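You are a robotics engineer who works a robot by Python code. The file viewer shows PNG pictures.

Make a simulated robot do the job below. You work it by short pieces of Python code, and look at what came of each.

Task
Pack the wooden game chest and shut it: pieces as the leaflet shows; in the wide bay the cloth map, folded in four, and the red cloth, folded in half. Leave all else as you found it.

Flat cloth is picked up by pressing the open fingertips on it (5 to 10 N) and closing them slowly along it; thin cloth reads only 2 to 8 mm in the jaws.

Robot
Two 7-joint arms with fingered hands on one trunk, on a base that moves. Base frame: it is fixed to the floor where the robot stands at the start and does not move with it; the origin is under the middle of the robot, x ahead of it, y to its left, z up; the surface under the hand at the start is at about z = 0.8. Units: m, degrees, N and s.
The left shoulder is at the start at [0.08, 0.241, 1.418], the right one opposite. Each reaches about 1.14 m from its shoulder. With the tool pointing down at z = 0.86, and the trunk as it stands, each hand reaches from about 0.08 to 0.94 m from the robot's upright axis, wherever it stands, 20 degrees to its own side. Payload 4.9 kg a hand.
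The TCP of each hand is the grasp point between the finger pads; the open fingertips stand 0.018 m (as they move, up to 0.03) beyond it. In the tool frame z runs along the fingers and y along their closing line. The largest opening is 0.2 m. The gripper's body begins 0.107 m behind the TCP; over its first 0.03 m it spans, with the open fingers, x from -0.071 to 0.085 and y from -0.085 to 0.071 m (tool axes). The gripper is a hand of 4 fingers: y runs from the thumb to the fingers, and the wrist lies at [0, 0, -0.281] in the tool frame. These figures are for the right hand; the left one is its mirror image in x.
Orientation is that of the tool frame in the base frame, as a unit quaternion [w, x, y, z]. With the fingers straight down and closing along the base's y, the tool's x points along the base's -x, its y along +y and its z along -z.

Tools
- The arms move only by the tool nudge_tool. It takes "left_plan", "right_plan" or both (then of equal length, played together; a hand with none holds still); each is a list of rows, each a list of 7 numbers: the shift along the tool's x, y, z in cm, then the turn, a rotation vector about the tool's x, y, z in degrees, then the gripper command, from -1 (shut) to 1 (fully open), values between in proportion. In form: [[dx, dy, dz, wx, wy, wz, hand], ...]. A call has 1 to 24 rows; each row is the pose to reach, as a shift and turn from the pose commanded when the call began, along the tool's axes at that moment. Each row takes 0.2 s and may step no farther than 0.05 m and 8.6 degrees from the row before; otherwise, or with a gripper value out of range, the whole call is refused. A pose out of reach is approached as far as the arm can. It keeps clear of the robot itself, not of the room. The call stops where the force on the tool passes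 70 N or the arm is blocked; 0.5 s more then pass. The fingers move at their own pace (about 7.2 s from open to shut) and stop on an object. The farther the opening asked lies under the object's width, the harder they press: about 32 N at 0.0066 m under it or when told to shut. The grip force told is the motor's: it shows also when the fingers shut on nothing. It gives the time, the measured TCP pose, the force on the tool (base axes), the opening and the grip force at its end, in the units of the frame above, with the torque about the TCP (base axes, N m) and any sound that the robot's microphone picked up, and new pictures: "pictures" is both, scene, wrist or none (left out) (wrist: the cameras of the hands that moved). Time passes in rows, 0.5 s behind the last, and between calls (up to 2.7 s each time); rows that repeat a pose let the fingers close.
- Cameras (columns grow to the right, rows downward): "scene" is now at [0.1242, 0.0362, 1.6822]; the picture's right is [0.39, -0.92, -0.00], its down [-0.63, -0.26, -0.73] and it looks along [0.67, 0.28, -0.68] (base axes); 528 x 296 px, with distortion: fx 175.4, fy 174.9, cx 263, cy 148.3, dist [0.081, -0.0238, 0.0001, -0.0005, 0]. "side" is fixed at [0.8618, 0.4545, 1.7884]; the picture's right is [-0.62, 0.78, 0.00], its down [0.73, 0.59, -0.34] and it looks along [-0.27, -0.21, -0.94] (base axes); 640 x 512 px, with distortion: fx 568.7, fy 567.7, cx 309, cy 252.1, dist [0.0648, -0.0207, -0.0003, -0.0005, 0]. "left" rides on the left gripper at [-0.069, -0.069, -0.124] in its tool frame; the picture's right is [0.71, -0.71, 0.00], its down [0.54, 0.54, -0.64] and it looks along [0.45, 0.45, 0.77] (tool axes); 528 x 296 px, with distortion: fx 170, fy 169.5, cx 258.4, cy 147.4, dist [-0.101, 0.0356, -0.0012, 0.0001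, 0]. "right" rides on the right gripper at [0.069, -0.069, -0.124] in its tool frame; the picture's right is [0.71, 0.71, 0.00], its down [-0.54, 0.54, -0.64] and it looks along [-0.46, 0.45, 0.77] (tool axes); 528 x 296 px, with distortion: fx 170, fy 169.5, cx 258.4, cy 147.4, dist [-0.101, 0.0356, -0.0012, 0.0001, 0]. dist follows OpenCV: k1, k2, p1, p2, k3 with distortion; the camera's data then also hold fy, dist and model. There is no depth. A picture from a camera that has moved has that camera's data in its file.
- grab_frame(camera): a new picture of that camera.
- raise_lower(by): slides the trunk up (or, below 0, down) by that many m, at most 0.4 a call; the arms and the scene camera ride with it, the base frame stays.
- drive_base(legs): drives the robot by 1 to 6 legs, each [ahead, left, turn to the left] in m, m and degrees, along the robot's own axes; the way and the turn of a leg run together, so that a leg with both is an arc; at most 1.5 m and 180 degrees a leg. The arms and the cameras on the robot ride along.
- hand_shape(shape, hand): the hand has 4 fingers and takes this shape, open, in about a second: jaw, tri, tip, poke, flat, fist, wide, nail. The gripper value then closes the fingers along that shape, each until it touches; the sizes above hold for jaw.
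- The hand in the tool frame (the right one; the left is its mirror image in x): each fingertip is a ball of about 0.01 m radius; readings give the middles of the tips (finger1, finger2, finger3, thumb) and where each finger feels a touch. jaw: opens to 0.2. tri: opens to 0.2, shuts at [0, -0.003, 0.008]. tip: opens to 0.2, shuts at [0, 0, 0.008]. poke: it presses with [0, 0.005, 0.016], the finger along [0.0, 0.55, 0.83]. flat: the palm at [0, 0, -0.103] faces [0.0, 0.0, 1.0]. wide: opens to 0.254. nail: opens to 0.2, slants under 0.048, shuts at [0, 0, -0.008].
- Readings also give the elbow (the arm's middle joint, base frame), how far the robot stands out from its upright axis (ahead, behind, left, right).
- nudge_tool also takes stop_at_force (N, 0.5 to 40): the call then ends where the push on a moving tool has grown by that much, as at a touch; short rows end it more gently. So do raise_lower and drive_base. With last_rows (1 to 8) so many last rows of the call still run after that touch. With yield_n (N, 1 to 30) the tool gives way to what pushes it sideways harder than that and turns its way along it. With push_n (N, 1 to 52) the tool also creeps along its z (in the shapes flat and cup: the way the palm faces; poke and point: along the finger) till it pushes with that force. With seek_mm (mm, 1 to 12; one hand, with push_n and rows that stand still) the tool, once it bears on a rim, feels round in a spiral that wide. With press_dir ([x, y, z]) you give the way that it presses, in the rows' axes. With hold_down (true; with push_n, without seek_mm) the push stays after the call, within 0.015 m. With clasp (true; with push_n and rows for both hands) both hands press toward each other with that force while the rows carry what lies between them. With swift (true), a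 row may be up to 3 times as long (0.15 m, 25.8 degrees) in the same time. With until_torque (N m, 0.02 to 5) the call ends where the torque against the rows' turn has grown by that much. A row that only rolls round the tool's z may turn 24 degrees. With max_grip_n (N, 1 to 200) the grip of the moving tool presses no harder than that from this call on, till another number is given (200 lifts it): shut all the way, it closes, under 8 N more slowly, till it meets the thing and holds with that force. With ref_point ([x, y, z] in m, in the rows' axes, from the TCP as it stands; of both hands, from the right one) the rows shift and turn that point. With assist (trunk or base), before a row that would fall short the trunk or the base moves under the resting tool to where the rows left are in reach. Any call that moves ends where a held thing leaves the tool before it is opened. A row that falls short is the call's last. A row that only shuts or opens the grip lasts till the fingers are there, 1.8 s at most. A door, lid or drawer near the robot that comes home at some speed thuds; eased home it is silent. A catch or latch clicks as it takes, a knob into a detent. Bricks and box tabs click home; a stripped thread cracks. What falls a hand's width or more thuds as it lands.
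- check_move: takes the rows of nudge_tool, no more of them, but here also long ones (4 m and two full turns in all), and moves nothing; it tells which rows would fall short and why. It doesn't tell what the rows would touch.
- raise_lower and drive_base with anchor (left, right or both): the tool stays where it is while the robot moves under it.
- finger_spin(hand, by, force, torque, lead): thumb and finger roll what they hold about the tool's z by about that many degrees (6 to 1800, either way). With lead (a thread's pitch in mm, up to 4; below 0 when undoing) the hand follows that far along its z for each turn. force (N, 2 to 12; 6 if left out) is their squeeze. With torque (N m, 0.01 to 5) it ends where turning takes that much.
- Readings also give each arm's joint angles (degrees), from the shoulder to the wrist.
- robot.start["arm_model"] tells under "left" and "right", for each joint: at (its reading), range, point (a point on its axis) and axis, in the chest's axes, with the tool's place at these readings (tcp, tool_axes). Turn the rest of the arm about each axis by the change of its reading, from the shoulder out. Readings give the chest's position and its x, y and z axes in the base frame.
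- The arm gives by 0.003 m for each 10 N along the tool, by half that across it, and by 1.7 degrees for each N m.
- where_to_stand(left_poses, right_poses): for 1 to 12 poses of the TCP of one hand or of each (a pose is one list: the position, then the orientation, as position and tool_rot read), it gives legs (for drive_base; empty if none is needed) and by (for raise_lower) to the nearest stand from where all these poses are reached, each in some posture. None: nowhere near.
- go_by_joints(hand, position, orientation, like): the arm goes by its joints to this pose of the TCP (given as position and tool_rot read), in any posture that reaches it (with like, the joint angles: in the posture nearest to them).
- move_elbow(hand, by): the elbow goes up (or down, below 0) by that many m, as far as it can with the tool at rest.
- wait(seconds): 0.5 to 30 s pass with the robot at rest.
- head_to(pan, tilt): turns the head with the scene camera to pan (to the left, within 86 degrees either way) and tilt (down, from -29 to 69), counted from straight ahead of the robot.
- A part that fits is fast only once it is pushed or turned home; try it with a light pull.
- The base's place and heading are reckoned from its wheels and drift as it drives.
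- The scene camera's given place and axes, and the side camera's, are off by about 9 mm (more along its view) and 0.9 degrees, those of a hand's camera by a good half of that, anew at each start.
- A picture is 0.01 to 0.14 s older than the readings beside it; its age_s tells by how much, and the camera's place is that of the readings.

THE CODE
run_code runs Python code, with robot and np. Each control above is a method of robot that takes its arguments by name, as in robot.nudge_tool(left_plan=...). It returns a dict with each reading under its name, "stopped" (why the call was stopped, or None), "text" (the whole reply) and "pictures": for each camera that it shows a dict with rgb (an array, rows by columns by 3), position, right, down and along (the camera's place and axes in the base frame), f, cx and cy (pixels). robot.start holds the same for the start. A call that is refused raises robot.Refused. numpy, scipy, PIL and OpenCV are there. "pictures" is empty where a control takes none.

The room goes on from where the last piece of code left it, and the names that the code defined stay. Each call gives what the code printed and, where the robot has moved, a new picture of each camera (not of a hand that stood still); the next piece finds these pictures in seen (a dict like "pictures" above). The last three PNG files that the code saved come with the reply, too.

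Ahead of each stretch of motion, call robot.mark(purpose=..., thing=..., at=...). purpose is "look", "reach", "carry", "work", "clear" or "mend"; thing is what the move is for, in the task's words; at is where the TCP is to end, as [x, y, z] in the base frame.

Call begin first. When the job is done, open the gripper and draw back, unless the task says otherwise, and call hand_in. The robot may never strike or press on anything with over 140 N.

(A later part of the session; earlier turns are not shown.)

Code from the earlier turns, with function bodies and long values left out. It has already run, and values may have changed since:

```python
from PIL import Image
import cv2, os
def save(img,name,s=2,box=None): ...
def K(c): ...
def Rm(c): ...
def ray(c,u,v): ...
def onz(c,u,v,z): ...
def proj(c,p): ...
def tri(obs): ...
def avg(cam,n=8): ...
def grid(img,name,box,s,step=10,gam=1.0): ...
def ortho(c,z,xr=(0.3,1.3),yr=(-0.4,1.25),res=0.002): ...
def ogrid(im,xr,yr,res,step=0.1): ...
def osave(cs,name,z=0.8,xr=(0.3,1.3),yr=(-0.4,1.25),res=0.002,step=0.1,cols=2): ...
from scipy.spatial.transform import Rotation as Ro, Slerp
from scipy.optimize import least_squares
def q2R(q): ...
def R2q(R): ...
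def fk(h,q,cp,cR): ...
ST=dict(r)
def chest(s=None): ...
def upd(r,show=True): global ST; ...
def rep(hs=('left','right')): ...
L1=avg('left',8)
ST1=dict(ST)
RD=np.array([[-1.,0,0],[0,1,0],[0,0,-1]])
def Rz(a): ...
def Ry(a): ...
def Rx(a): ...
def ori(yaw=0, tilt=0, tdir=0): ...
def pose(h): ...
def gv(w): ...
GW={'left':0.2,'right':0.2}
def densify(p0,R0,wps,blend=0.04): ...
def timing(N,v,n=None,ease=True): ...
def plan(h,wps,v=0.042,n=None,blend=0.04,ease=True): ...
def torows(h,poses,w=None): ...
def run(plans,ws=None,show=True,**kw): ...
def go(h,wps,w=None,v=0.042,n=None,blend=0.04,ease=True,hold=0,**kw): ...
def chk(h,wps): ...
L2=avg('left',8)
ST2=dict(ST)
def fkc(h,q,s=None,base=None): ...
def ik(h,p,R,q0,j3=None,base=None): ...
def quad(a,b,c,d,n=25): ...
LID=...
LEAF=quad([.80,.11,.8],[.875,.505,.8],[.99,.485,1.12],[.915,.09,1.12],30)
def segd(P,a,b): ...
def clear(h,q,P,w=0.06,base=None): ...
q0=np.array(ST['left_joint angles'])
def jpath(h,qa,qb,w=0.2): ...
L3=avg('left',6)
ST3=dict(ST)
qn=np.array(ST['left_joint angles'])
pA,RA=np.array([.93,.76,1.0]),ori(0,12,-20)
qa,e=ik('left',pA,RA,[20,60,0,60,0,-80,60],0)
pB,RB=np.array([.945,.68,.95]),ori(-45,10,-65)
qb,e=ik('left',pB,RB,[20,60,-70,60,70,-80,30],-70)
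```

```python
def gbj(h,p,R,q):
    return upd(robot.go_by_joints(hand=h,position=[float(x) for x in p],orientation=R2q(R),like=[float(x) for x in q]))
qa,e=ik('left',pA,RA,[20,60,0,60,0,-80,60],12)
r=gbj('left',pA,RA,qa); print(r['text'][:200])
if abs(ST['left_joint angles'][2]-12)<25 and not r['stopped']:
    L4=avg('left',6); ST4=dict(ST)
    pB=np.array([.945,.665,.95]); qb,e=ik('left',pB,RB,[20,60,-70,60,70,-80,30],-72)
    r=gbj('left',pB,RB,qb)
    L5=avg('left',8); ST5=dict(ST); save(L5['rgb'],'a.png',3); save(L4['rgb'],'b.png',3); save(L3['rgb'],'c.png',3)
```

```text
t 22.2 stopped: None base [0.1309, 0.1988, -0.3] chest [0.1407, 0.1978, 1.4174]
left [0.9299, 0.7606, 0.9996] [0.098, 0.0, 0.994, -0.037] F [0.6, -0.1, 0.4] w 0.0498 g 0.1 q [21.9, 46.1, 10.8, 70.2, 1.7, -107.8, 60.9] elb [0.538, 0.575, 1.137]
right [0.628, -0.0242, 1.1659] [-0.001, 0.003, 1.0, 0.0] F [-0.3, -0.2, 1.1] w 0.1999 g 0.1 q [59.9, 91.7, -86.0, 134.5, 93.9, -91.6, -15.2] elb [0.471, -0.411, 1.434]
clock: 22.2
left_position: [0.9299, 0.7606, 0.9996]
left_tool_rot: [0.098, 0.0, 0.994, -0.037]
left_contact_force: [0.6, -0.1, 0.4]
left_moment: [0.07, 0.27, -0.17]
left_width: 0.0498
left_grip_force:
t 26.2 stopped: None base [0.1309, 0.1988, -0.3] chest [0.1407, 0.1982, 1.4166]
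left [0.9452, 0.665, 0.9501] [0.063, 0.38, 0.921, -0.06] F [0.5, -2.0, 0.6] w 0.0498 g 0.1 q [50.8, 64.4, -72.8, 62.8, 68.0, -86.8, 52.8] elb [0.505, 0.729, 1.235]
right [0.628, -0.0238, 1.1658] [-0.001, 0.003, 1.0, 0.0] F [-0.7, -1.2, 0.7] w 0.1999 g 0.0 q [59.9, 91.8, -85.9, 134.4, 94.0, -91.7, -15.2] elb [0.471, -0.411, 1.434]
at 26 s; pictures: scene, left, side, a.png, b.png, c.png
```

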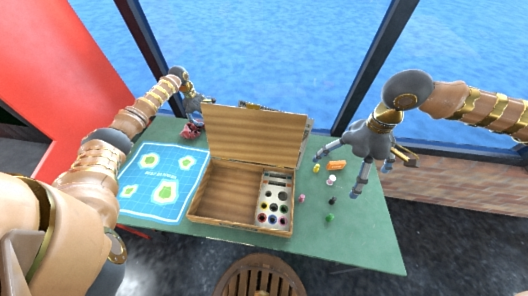

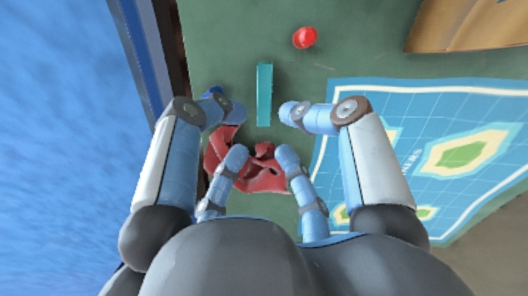

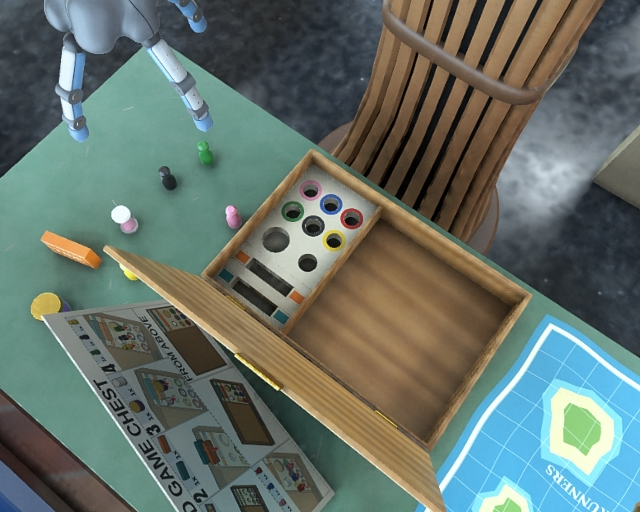

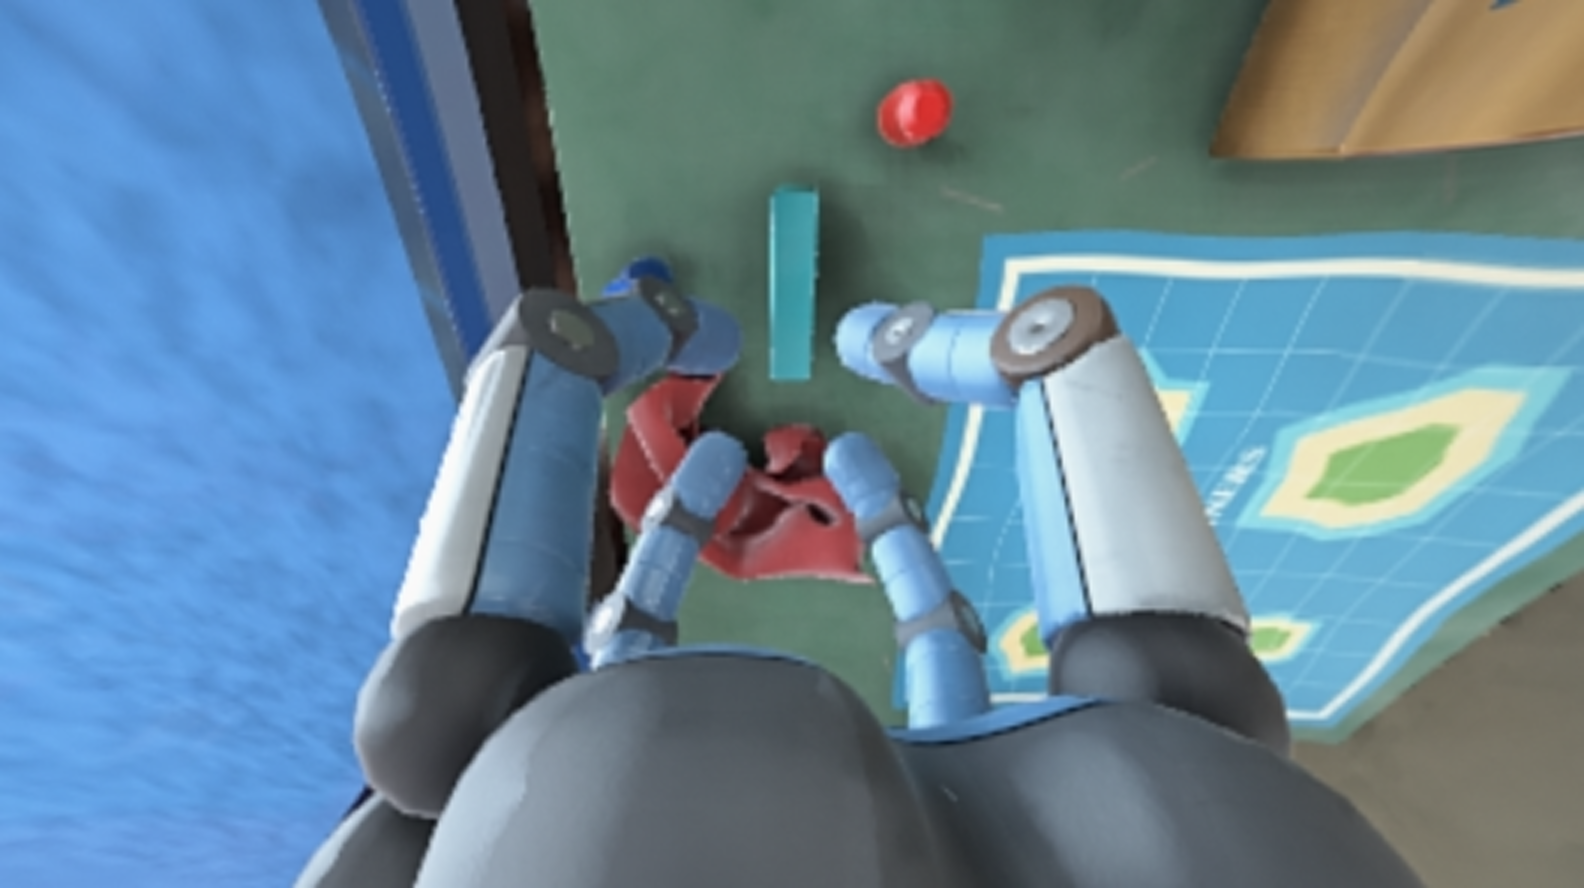

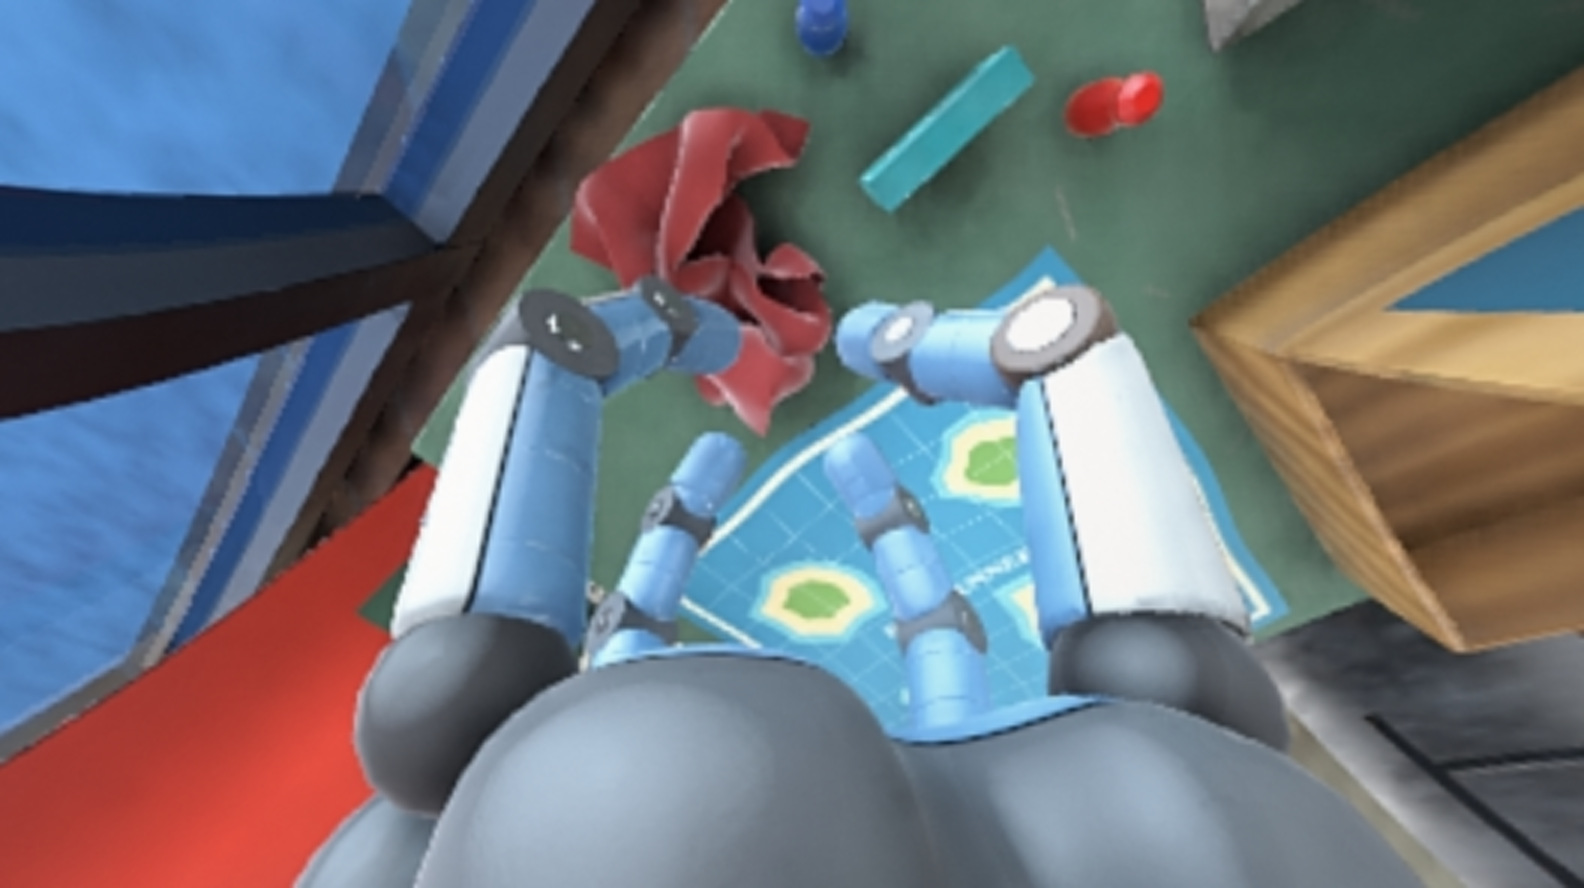

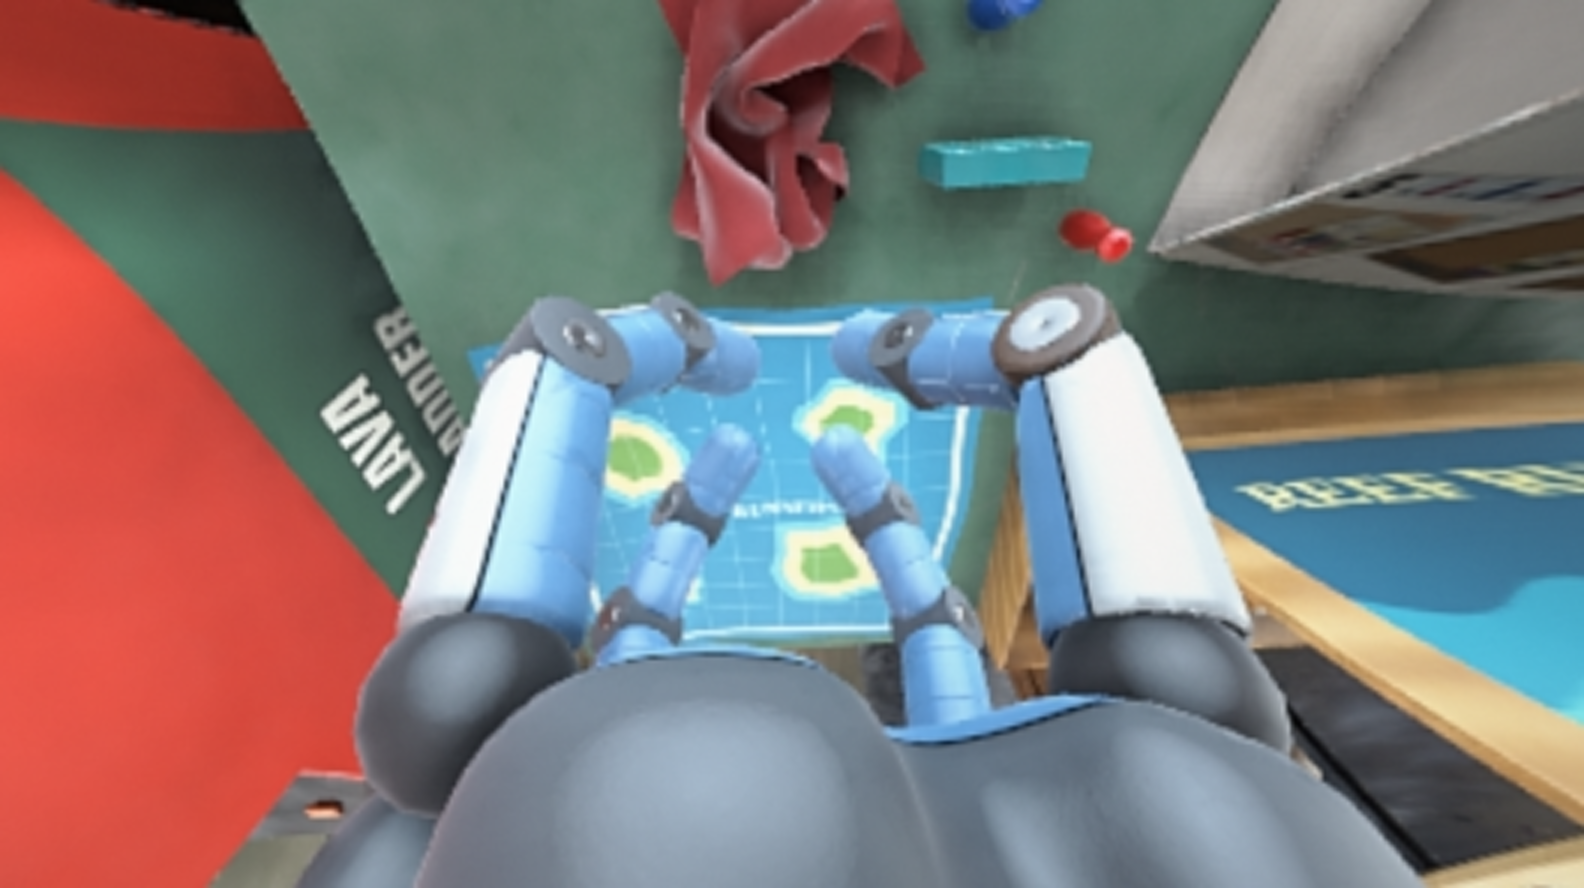

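```python
def crops(items,name,half=9,s=14,cols=6):
    ims=[]
    for lab,c,u,v in items:
        u0,v0=int(round(u))-half,int(round(v))-half
        M=np.array([[1/s,0,u0-0.5+0.5/s],[0,1/s,v0-0.5+0.5/s]])
        n=(2*half+1)*s
        im=cv2.warpAffine(c['rgb'],M,(n,n),flags=cv2.INTER_CUBIC|cv2.WARP_INVERSE_MAP)
        im=np.ascontiguousarray(np.clip(255*(im/255.)**0.8,0,255).astype(np.uint8))
        X,Y=(u-u0+.5)*s,(v-v0+.5)*s
        for a in range(-half,half+1,2):
            for b in range(-half,half+1,2):
                if a%2==0 and b%2==0: pass
        for a in range(-8,9,2):
            cv2.line(im,(int(X+a*s),n-6),(int(X+a*s),n),(255,255,0),1); cv2.line(im,(n-6,int(Y+a*s)),(n,int(Y+a*s)),(255,255,0),1)
        cv2.drawMarker(im,(int(X),int(Y)),(255,0,255),cv2.MARKER_CROSS,14,1)
        cv2.putText(im,lab,(2,12),0,0.45,(255,255,0),1); ims.append(im)
    while len(ims)%cols: ims.append(ims[0]*0)
    Image.fromarray(np.vstack([np.hstack(ims[i:i+cols]) for i in range(0,len(ims),cols)])).save(name)
t3=lambda a,b:(a/3-.33,b/3-.33)
V={'L1':L1,'L2':L2,'L3':L3,'L4':L4,'L5':L5}
OB={
'mapBR':{'L2':(262.3,110.7),'L3':t3(993,298),'L4':t3(1049,246),'L5':t3(985,234)},
'chBLb':{'L2':(239.5,133),'L4':t3(1192,321),'L5':t3(1211,156)},
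'leafFL':{'L2':(283,135.5),'L3':t3(1149,249),'L4':t3(1213,49)},
'redtop':{'L2':(284.7,127.3),'L3':t3(1117,244),'L4':t3(1142,97),'L5':t3(927,108)},
'd_nl':{'L2':(284.8,89.3),'L3':t3(944,188),'L4':t3(891,212),'L5':t3(810,380)},
'd_fl':{'L2':(292,86.2),'L3':t3(941,157),'L4':t3(862,181),'L5':t3(770,379)},
'd_nr':{'L2':(293.7,115.7),'L3':t3(1087,180),'L4':t3(1035,78),'L5':t3(819,191)},
'd_fr':{'L2':(300.3,112.8),'L3':t3(1092,146),'L4':t3(1014,44),'L5':t3(770,192)},
'clothc':{'L2':(303,73.3),'L3':t3(924,69),'L4':t3(810,122),'L5':t3(721,375)},
}
crops([(k+' '+n,V[n],*uv) for k,o in OB.items() for n,uv in o.items()],'a.png',half=8,s=13,cols=7)
for k,o in OB.items():
    p,e=tri([(V[n],*uv) for n,uv in o.items()]); print(k,p.round(4),e)
```

```text
mapBR [0.8445 0.6275 0.7965] [array([-0.1, -0.1]), array([-0.1, -0.9]), array([ 1. , -0.2]), array([0.6, 0.5])]
chBLb [0.7392 0.5837 0.7974] [array([ 0.6, -0.9]), array([0.5, 0.5]), array([ 2.2, -1. ])]
leafFL [0.876  0.5175 0.8082] [array([ 0.2, -1.1]), array([0.7, 0.4]), array([ 2.1, -0.3])]
redtop [0.8947 0.573  0.8524] [array([-0.1,  0. ]), array([-0.1, -0.2]), array([0.4, 0. ]), array([-0.3,  0.1])]
d_nl [0.9355 0.6899 0.8573] [array([-0.1, -0.1]), array([-0.2, -0.4]), array([ 0.8, -0.3]), array([0. , 0.4])]
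d_fl [0.9548 0.6911 0.8567] [array([-0.5, -0.4]), array([ 0.9, -2.1]), array([1.5, 0.6]), array([0.2, 0.8])]
d_nr [0.9346 0.6046 0.857 ] [array([ 0.4, -0.5]), array([-0.2, -0.1]), array([ 1.7, -0.2]), array([0.5, 0.4])]
d_fr [0.9537 0.6055 0.8578] [array([ 0.1, -0.2]), array([ 0.4, -0.8]), array([ 0.4, -0.5]), array([1.4, 0.6])]
clothc [0.993  0.6975 0.8284] [array([-0.4,  0.9]), array([0., 2.]), array([-1.1,  4.4]), array([-5. , -2.1])]
at 26 s; pictures: a.png
```

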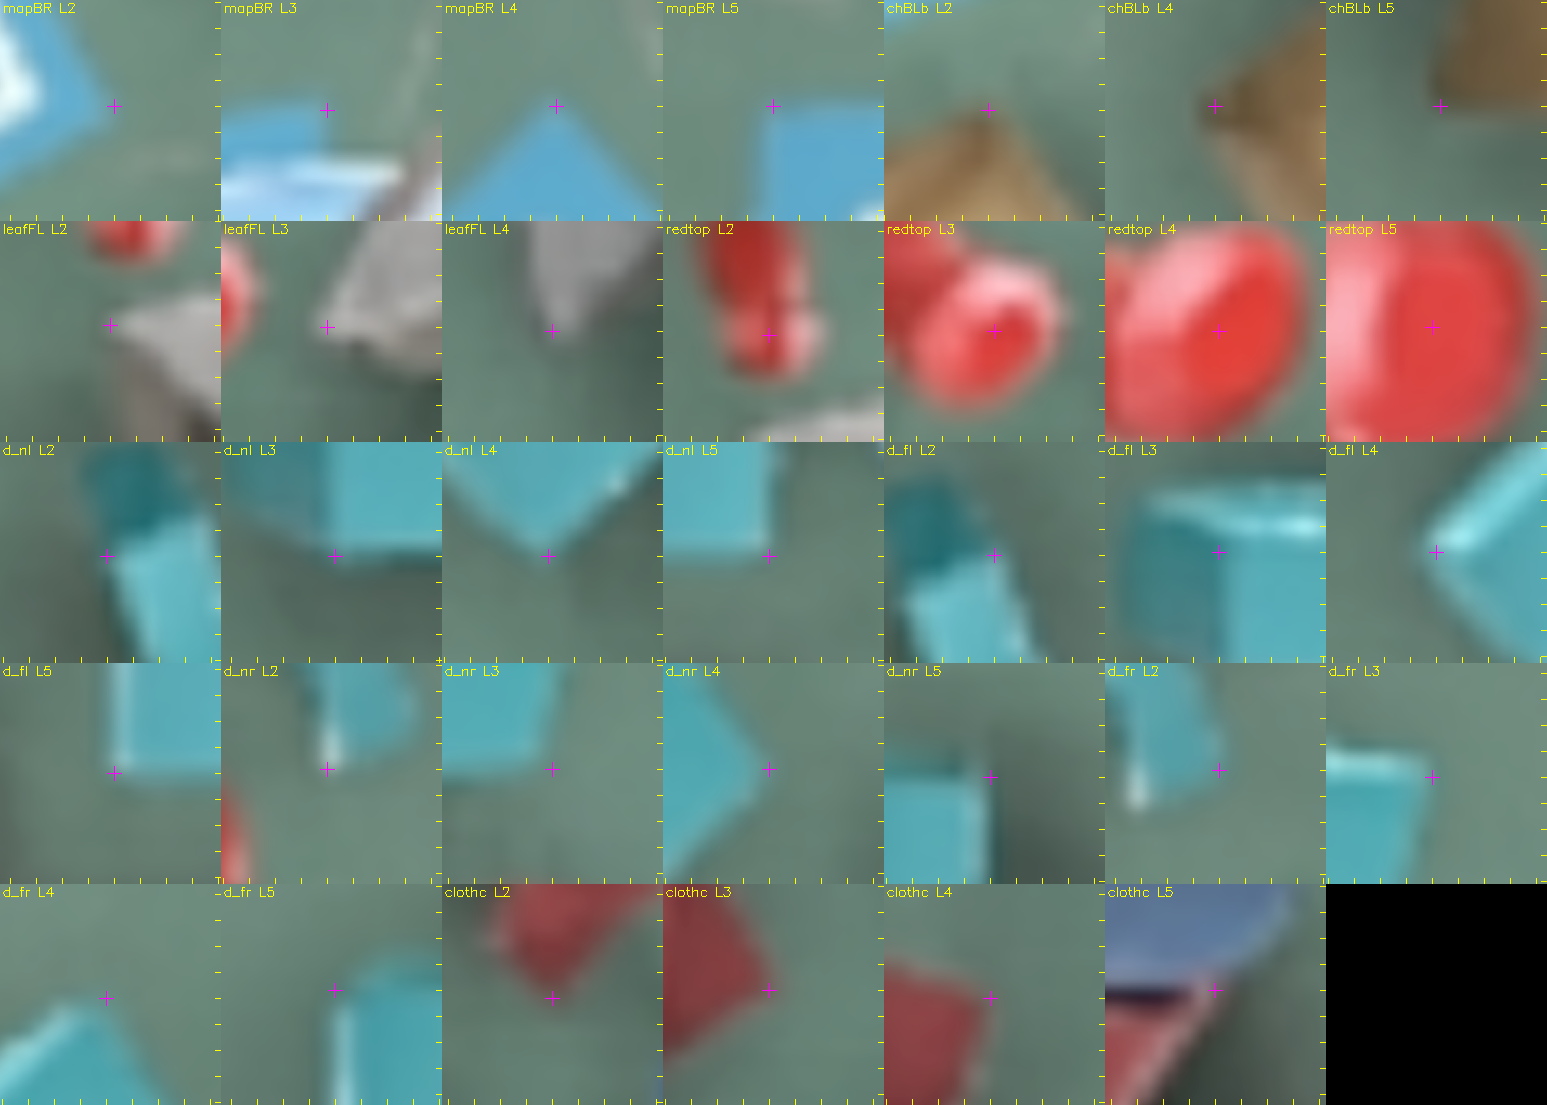

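```python
adj={'mapBR':{'L2':(0,1.0),'L3':(-.2,-.7),'L4':(0,-.3),'L5':(-.8,-.3)},'chBLb':{'L2':(.1,-.4),'L4':(-1.5,-.4),'L5':(-.8,.5)},
'leafFL':{'L3':(-.5,.5),'L4':(.5,.5)},'redtop':{'L2':(0,1),'L3':(.5,1),'L4':(1.8,-.7),'L5':(.6,0)},
'd_nl':{'L3':(-.3,0),'L4':(-.2,.1),'L5':(.2,0)},'d_fl':{'L2':(.2,-.3),'L3':(.5,-2.3),'L4':(-.3,0),'L5':(0,.3)},
'd_nr':{'L2':(-.4,.2),'L3':(-.8,0),'L4':(-.2,0),'L5':(-.1,0)},'d_fr':{'L2':(.5,.5),'L3':(0,-.8),'L4':(-.7,0),'L5':(0,.3)}}
for k,o in adj.items():
    for n,d in o.items(): OB[k][n]=(OB[k][n][0]+d[0],OB[k][n][1]+d[1])
del OB['clothc']
MT={'L':np.zeros(6),'R':np.zeros(6),'C':np.zeros(6),'S':np.zeros(6)}
def cor(c,m):
    R=Rm(c); R2=R@Ro.from_rotvec(m[3:]).as_matrix(); d=dict(c)
    d['position']=np.array(c['position'])+R@m[:3]; d['right'],d['down'],d['along']=R2[:,0],R2[:,1],R2[:,2]; return d
def cam(n): return cor(V[n],MT[n[0]])
PT={}; KNOWN=[]; ZC={}
def ba(keys='L',sig=0.5,verbose=True):
    ks=[k for k in OB if len([n for n in OB[k] if n[0] in keys])>=2]
    x0=np.concatenate([MT[k] for k in keys]+[tri([(cam(n),*uv) for n,uv in OB[k].items() if n[0] in keys])[0] for k in ks])
    nk=6*len(keys)
    def f(x,det=False):
        m={k:x[6*i:6*i+6] for i,k in enumerate(keys)}; cs={n:cor(V[n],m[n[0]]) for n in V if n[0] in keys}; e=[]; D=[]
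        for k in keys:
            s=1 if k in 'CS' else .6; e+=list(m[k][:3]/(.006*s))+list(m[k][3:]/np.radians(.6*s))
        for i,k in enumerate(ks):
            p=x[nk+3*i:nk+3*i+3]
            for n,uv in OB[k].items():
                if n in cs: d=proj(cs[n],p)[0]-uv; e+=list(d/sig); D.append((k,n,d.round(1)))
        for n,p,uv,sg in KNOWN:
            if n in cs: d=proj(cs[n],p)[0]-uv; e+=list(d/sg); D.append(('known',n,d.round(1)))
        return D if det else np.array(e)
    s=least_squares(f,x0,loss='soft_l1',f_scale=2,x_scale=0.005)
    for i,k in enumerate(keys): MT[k]=s.x[6*i:6*i+6]; print(k,(MT[k][:3]*1000).round(1),np.degrees(MT[k][3:]).round(2))
    for i,k in enumerate(ks): PT[k]=s.x[nk+3*i:nk+3*i+3]
    D=f(s.x,True); print('rms',np.sqrt(np.mean([d[2]**2 for d in D])).round(2),[d for d in D if np.abs(d[2]).max()>1.2])
    if verbose:
        for k in ks: print(k,PT[k].round(4))
ba('L')
def tips(h,s):
    return np.array(s[h+'_position'])+np.array(s[h+'_fingertips'])@q2R(s[h+'_tool_rot']).T
def ball(im,c,p,r,s,x0,y0,col=(255,255,0)):
    d=p-c['position']; d/=np.linalg.norm(d); a=np.cross(d,[0.3,0.5,0.8]); a/=np.linalg.norm(a); b=np.cross(d,a)
    for u,v in proj(c,[p+r*(np.cos(t)*a+np.sin(t)*b) for t in np.linspace(0,6.283,40)]): cv2.circle(im,(int((u-x0+.5)*s),int((v-y0+.5)*s)),1,col,-1)
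def zoom(c,box,s): 
    x0,y0,x1,y1=box; return np.ascontiguousarray(cv2.resize(c['rgb'][y0:y1,x0:x1],None,fx=s,fy=s,interpolation=cv2.INTER_CUBIC))
im=zoom(L5,(150,50,390,230),6)
for p in tips('left',ST5): ball(im,cam('L5'),p,0.01,6,150,50); ball(im,L5,p,0.01,6,150,50,(255,0,0))
Image.fromarray(im).save('a.png'); print(ST5['left_fingertips'])
```

```text
L [-1.9  1.3 -3.5] [0.24 0.22 0.26]
rms 0.35 []
mapBR [0.845  0.6257 0.7955]
chBLb [0.74   0.584  0.7978]
leafFL [0.8751 0.5136 0.8052]
redtop [0.8946 0.5713 0.8579]
d_nl [0.9363 0.6896 0.8566]
d_fl [0.9572 0.6907 0.8556]
d_nr [0.9357 0.603  0.8555]
d_fr [0.9555 0.6041 0.8583]
[[-0.0336, 0.0003, 0.008], [-0.0003, 0.0348, 0.0083], [0.034, 0.0007, 0.0078], [0.0, -0.034, 0.0078]]
at 26 s; pictures: a.png
```

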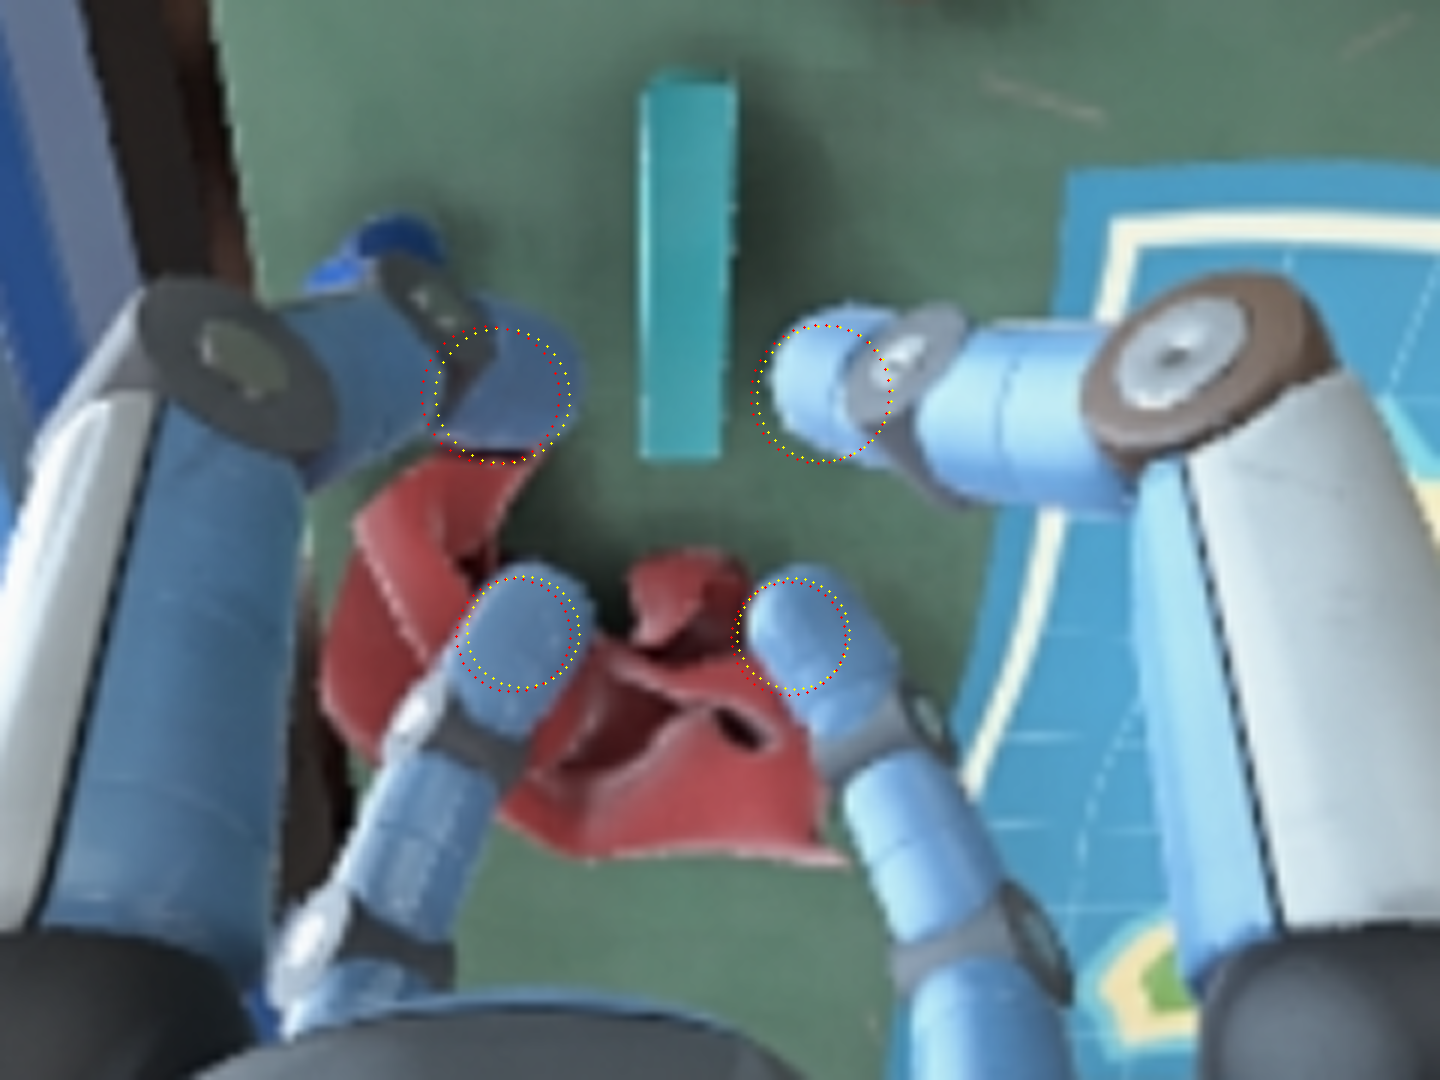

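```python
f6=lambda a,b:(150+a/6-.5,50+b/6-.5)
T5=tips('left',ST5); print(proj(cam('L5'),T5).round(1))
o=[f6(518,378),f6(838,372),f6(535,620),f6(803,620)]
for p in T5:
    uv=proj(cam('L5'),p)[0]; j=np.argmin([np.linalg.norm(uv-x) for x in o]); KNOWN.append(('L5',p,o[j],0.9))
ba('L')
# finger joints: far fingers' joint middles intersected with their planes
p5,R5=np.array(ST5['left_position']),q2R(ST5['left_tool_rot'])
c=cam('L5')
def inplane(uv,n):
    o=R5.T@(c['position']-p5); d=R5.T@ray(c,*uv); return (o-d*(o@n)/(d@n)).round(4)
print('distal',inplane(f6(470,735),np.array([1,0,0])),inplane(f6(875,735),np.array([0,1,0])))
print('distal',inplane(f6(470,735),np.array([0,1,0])),inplane(f6(875,735),np.array([1,0,0])))
print('mid',inplane(f6(380,962),np.array([0,1,0])),inplane(f6(975,955),np.array([1,0,0])))
print('mid',inplane(f6(380,962),np.array([1,0,0])),inplane(f6(975,955),np.array([0,1,0])))
```

```text
[[233.3 115.6]
 [236.8 154.8]
 [281.7 155.2]
 [286.8 115.2]]
L [-4.9  4.6 -5.2] [ 0.43  0.69 -0.04]
rms 0.39 [('known', 'L5', array([-0.7,  1.3]))]
mapBR [0.8459 0.6256 0.7985]
chBLb [0.741  0.583  0.8012]
leafFL [0.8765 0.5127 0.8073]
redtop [0.8962 0.5719 0.8614]
d_nl [0.9368 0.6907 0.8595]
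d_fl [0.9577 0.6919 0.8585]
d_nr [0.937  0.604  0.8588]
d_fr [0.9567 0.6052 0.8616]
distal [ 0.      0.0491 -0.0113] [ 0.0512  0.     -0.0098]
distal [-0.0308  0.     -0.0623] [ 0.     -0.0273 -0.06  ]
mid [-0.0354  0.     -0.0892] [ 0.     -0.0319 -0.0872]
mid [ 0.      0.0635 -0.0492] [ 0.068   0.     -0.0462]
at 26 s; pictures: none, as the robot has not moved
```

```python
def tcp_for(tipc,R): return np.array(tipc,float)-0.008*R[:,2]
def oriv(yaw,fx,fy):
    # fingers lean by fx deg toward +x and fy deg toward +y
    return Ry(-fx)@Rx(fy)@Rz(yaw)@RD
Rg=oriv(-45.2,6,-5); print(Rg[:,2])
pg=tcp_for([0.947,0.648,0.850],Rg)
q,e=ik('left',pg,Rg,ST['left_joint angles'],-75); print(q.round(0),clear('left',q,LID))
r=go('left',[(pg+[0,0,0.03],Rg)],w=0.045,v=0.025)
def snap(n,camname,k=6):
    V[n]=avg(camname,k); SS[n]=dict(ST); return cam(n)
SS={'L1':ST1,'L2':ST2,'L3':ST3,'L4':ST4,'L5':ST5}
c=snap('L6','left')
def mark_pts(im,c,pts,s,x0,y0,col=(255,0,255),closed=False):
    uv=proj(c,pts); P=[(int((u-x0+.5)*s),int((v-y0+.5)*s)) for u,v in uv]
    if closed: cv2.polylines(im,[np.array(P)],True,col,1)
    else:
        for p in P: cv2.drawMarker(im,p,col,cv2.MARKER_CROSS,10,1)
im=zoom(c,(170,30,370,200),6); mark_pts(im,c,[PT[k] for k in ['d_nl','d_fl','d_fr','d_nr','mapBR','redtop']],6,170,30)
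for p in tips('left',ST): ball(im,c,p,0.01,6,170,30)
Image.fromarray(im).save('a.png'); print(ST['left_fingertips'])
```

```text
[ 0.1041307  -0.08715574 -0.99073744]
[ 49.  58. -75.  60.  60. -79.  52.] {'up': np.float64(0.262), 'fore': np.float64(0.044), 'wr': np.float64(0.078), 'body': np.float64(0.091), 'cam': np.float64(0.11), 'fing': np.float64(0.113)}
t 27.6 stopped: None base [0.1309, 0.1988, -0.3] chest [0.1406, 0.1981, 1.4174]
left [0.9463, 0.6494, 0.8873] [0.066, 0.387, 0.92, -0.019] F [0.2, -2.2, 0.7] w 0.0458 g 0.0 q [50.2, 60.7, -76.6, 63.4, 61.7, -80.6, 54.6] elb [0.5, 0.714, 1.207]
[[-0.0319, -0.0002, 0.0086], [-0.0003, 0.032, 0.0079], [0.032, -0.0002, 0.0083], [-0.0002, -0.0321, 0.0079]]
at 28 s; pictures: scene, left, side, a.png
```

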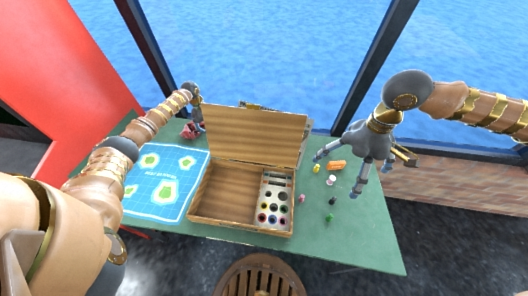

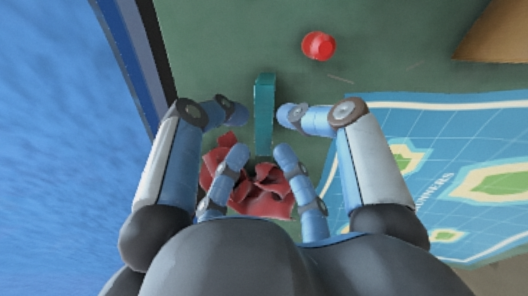

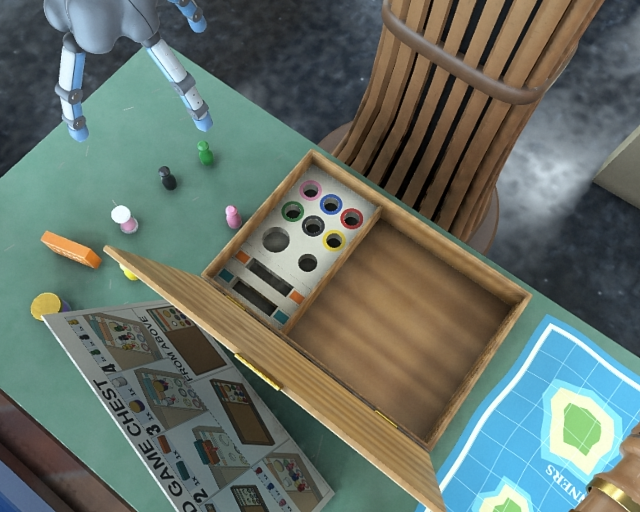

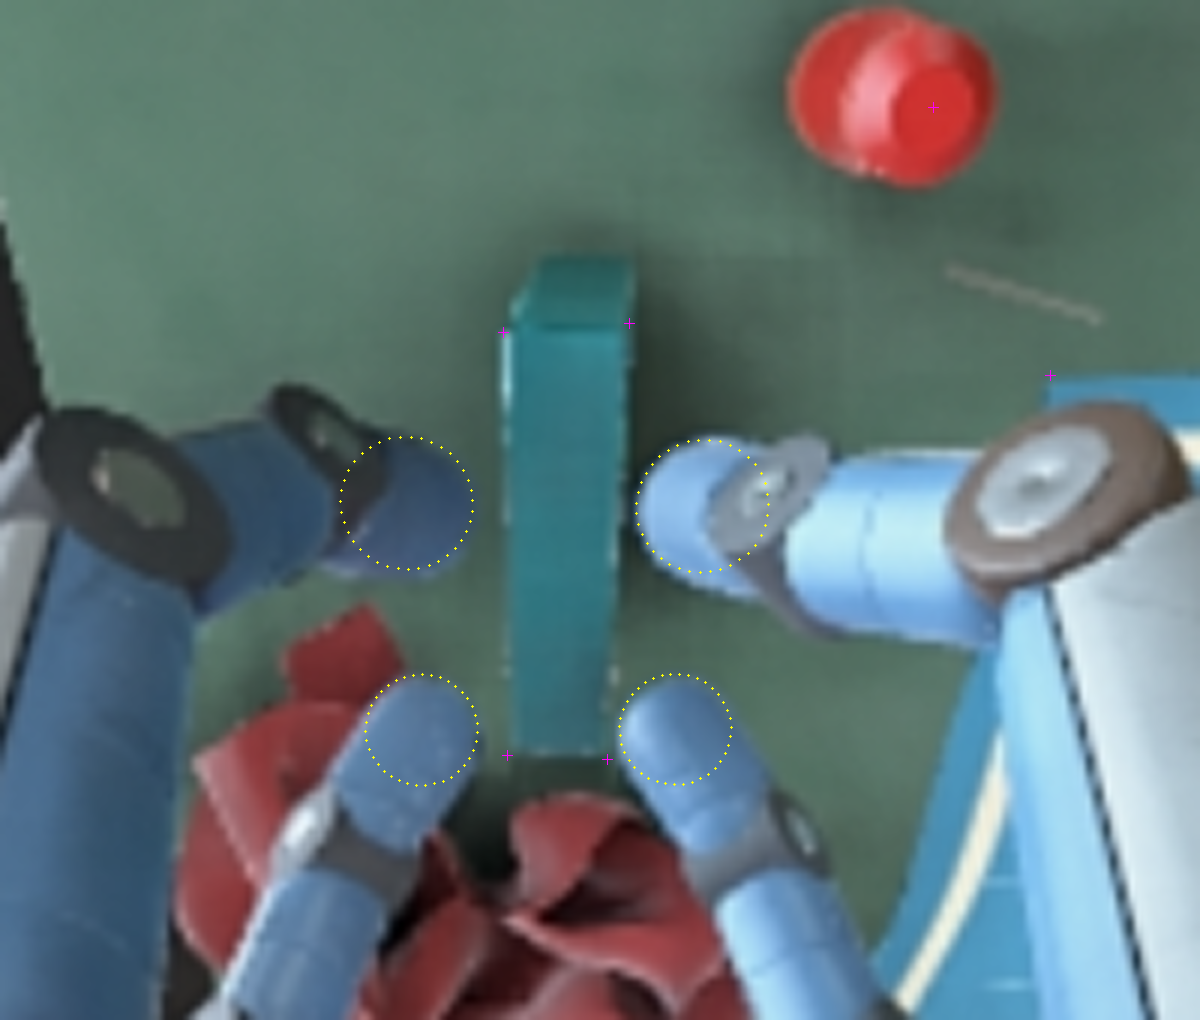

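```python
g6=lambda a,b,x0=170,y0=30,s=6:(x0+a/s-.5,y0+b/s-.5)
OB['d_fr']['L6']=g6(503,330); OB['d_nr']['L6']=g6(630,328); OB['d_nl']['L6']=g6(610,756); OB['d_fl']['L6']=g6(508,756); OB['redtop']['L6']=g6(933,108); OB['mapBR']['L6']=g6(1050,378)
ba('L')
D=np.array([PT[k] for k in ['d_nl','d_fl','d_fr','d_nr']]); dc=D.mean(0); print(dc)
pg=tcp_for([dc[0],dc[1],dc[2]-0.008],Rg)
r=go('left',[(pg,Rg)],w=0.045,v=0.012,stop_at_force=6)
r=robot.nudge_tool(left_plan=[[0,0,0,0,0,0,gv(0.028)]]*3,max_grip_n=12); upd(r); GW['left']=0.028
print(r['text'])
```

```text
L [-4.9  4.5 -5.4] [ 0.42  0.69 -0.02]
rms 0.36 [('known', 'L5', array([-0.7,  1.3]))]
mapBR [0.8461 0.6258 0.7993]
chBLb [0.741  0.5831 0.8014]
leafFL [0.8766 0.5129 0.8078]
redtop [0.8962 0.5719 0.8615]
d_nl [0.9367 0.6906 0.8588]
d_fl [0.9576 0.6919 0.8588]
d_nr [0.937  0.6042 0.8597]
d_fr [0.9568 0.605  0.8613]
[0.947014   0.64794959 0.8596483 ]
t 29.2 stopped: None base [0.1309, 0.1988, -0.3] chest [0.1407, 0.198, 1.4174]
left [0.9459, 0.6477, 0.8605] [0.067, 0.387, 0.92, -0.02] F [0.1, -0.4, -0.1] w 0.0458 g 0.0 q [49.2, 59.1, -76.5, 60.9, 60.7, -78.6, 53.2] elb [0.5, 0.705, 1.196]
t 30.9 stopped: None base [0.1309, 0.1988, -0.3] chest [0.1407, 0.1981, 1.4174]
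left [0.946, 0.6481, 0.8598] [0.067, 0.387, 0.92, -0.02] F [-0.2, -0.6, 0.5] w 0.0342 g 12.2 q [49.2, 59.1, -76.5, 60.8, 60.7, -78.5, 53.2] elb [0.501, 0.705, 1.196]
right [0.628, -0.024, 1.1659] [-0.001, 0.003, 1.0, 0.0] F [-0.7, -1.1, 0.7] w 0.1999 g 0.0 q [59.9, 91.7, -86.0, 134.5, 93.9, -91.6, -15.2] elb [0.471, -0.411, 1.434]
clock: 30.9
left_position: [0.946, 0.6481, 0.8598]
left_tool_rot: [0.067, 0.387, 0.92, -0.02]
left_contact_force: [-0.2, -0.6, 0.5]
left_mean force: [-0.01, -0.63, 0.15]
left_moment: [0.26, 0.12, 0.01]
left_width: 0.0342
left_grip_force: 12.2
left_shape: jaw
left_fingertips: [[-0.0208, 0.0035, 0.0069], [-0.0019, 0.0212, 0.0052], [0.0224, -0.0027, 0.006], [-0.0009, -0.0233, 0.005]]
left_touch: [[-0.0169, -0.0018, 0.0067], [0.0025, 0.0159, 0.0056], [0.0166, 0.0023, 0.006], [-0.0052, -0.0199, 0.0072]]
left_joint angles: [49.2, 59.1, -76.5, 60.8, 60.7, -78.5, 53.2]
left_elbow: [0.501, 0.705, 1.196]
right_position: [0.628, -0.024, 1.1659]
right_tool_rot: [-0.001, 0.003, 1.0, 0.0]
right_contact_force: [-0.7, -1.1, 0.7]
right_mean force: [-0.7, -1.12, 0.72]
right_moment: [0.21, 0.02, 0.02]
right_width: 0.1999
right_grip_force: 0.0
right_shape: jaw
right_fingertips: [[0.1088, 0.0001, 0.0081], [0.0003, 0.1085, 0.0074], [-0.1088, -0.0002, 0.0074], [-0.0002, -0.1097, 0.0083]]
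right_joint angles: [59.9, 91.7, -86.0, 134.5, 93.9, -91.6, -15.2]
right_elbow: [0.471, -0.411, 1.434]
left joints allow a turn about the tool's z of: [230.0, -130.0]
trunk travel left (down, up): [-0.435, 0.405]
robot x, y, heading: [0.1309, 0.1988, -0.3]
stands out: [0.87, 0.3, 0.6, 0.68]
chest position: [0.1407, 0.1981, 1.4174]
chest axes: [[1.0, -0.0042, -0.0047], [0.0042, 1.0, -0.0003], [0.0047, 0.0003, 1.0]]
head pan, tilt: [10.1, 51.9]
at 31 s; pictures: scene, left, side
```

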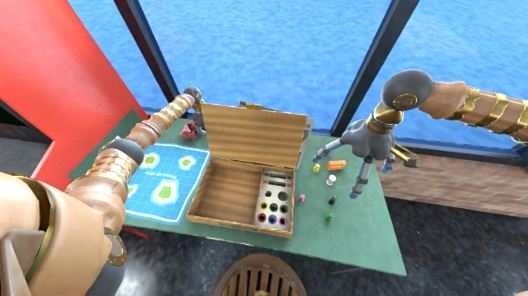

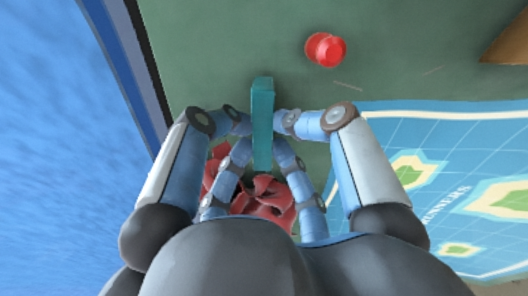

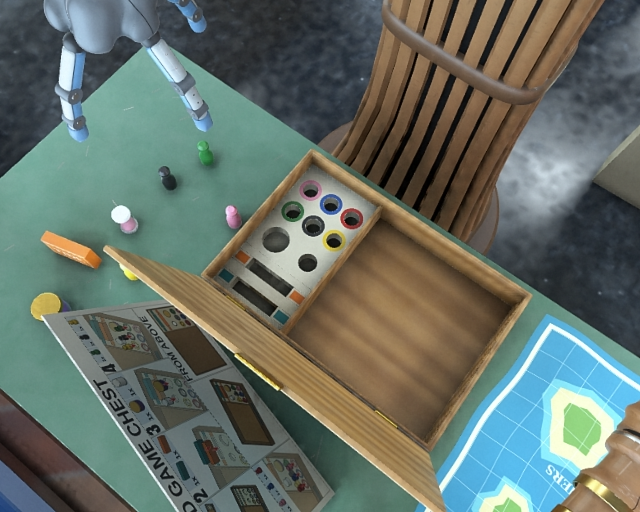

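```python
c=snap('L7','left')
pG,RG=pose('left')
def boxpts(cen,yaw,dims):
    L,T,H=dims; R=Rz(yaw)
    return np.array([np.array(cen)+R@[sx*T/2,sy*L/2,-H*k] for k in (0,1) for sx,sy in [(-1,-1),(-1,1),(1,1),(1,-1)]])
def drawbox(im,c,B,s,x0,y0,col=(255,0,255)):
    mark_pts(im,c,B[:4],s,x0,y0,col,True); mark_pts(im,c,B[4:],s,x0,y0,(255,255,0),True)
    for i in range(4): mark_pts(im,c,B[[i,i+4]],s,x0,y0,col,True)
B0=boxpts(dc,-0.2,(0.0866,0.0204,0.059))
im=zoom(c,(200,50,330,190),8); drawbox(im,c,B0,8,200,50); Image.fromarray(im).save('a.png')
def simpath(h,wps,j3=None,w=0.04,obs=None,**k):
    ps=plan(h,wps,**k); q=np.array(ST[h+'_joint angles']); worst={}
    for p,R,s in ps:
        q,e=ik(h,p,R,q,j3)
        for nm,Pc in (obs or {'lid':LID,'leaf':LEAF}).items():
            for a,b in clear(h,q,Pc,w).items():
                if b<worst.get((nm,a),(9,))[0]: worst[(nm,a)]=(float(b),round(float(s),1))
        if e>0.05: print('unreach',p.round(3),round(e,2))
    print(len(ps),'rows; end q',q.round(0),{k:v for k,v in worst.items() if v[0]<0.07})
Rc=Rz(1)@Ry(-8)@RG
wps=[(pG+[0,0.005,0.06],RG),([0.92,0.74,0.97],RG),([0.74,0.78,0.98],RG),([0.60,0.60,0.98],Rc),([0.61,0.25,0.975],Rc)]
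simpath('left',wps,-76)
```

```text
unreach [0.614 0.615 0.98 ] 0.08
unreach [0.602 0.579 0.98 ] 0.62
unreach [0.602 0.538 0.979] 0.34
unreach [0.603 0.497 0.979] 0.28
unreach [0.604 0.456 0.978] 0.31
unreach [0.605 0.414 0.977] 0.32
unreach [0.606 0.373 0.977] 0.29
unreach [0.608 0.332 0.976] 0.25
unreach [0.609 0.291 0.976] 0.19
unreach [0.61  0.262 0.975] 0.16
unreach [0.61  0.25  0.975] 0.15
24 rows; end q [  54.   31.  -96.  136.   27. -115.  107.] {('lid', 'fore'): (0.047, 0.3), ('lid', 'cam'): (0.069, 2.3), ('leaf', 'cam'): (0.052, 0.3)}
at 31 s; pictures: a.png
```

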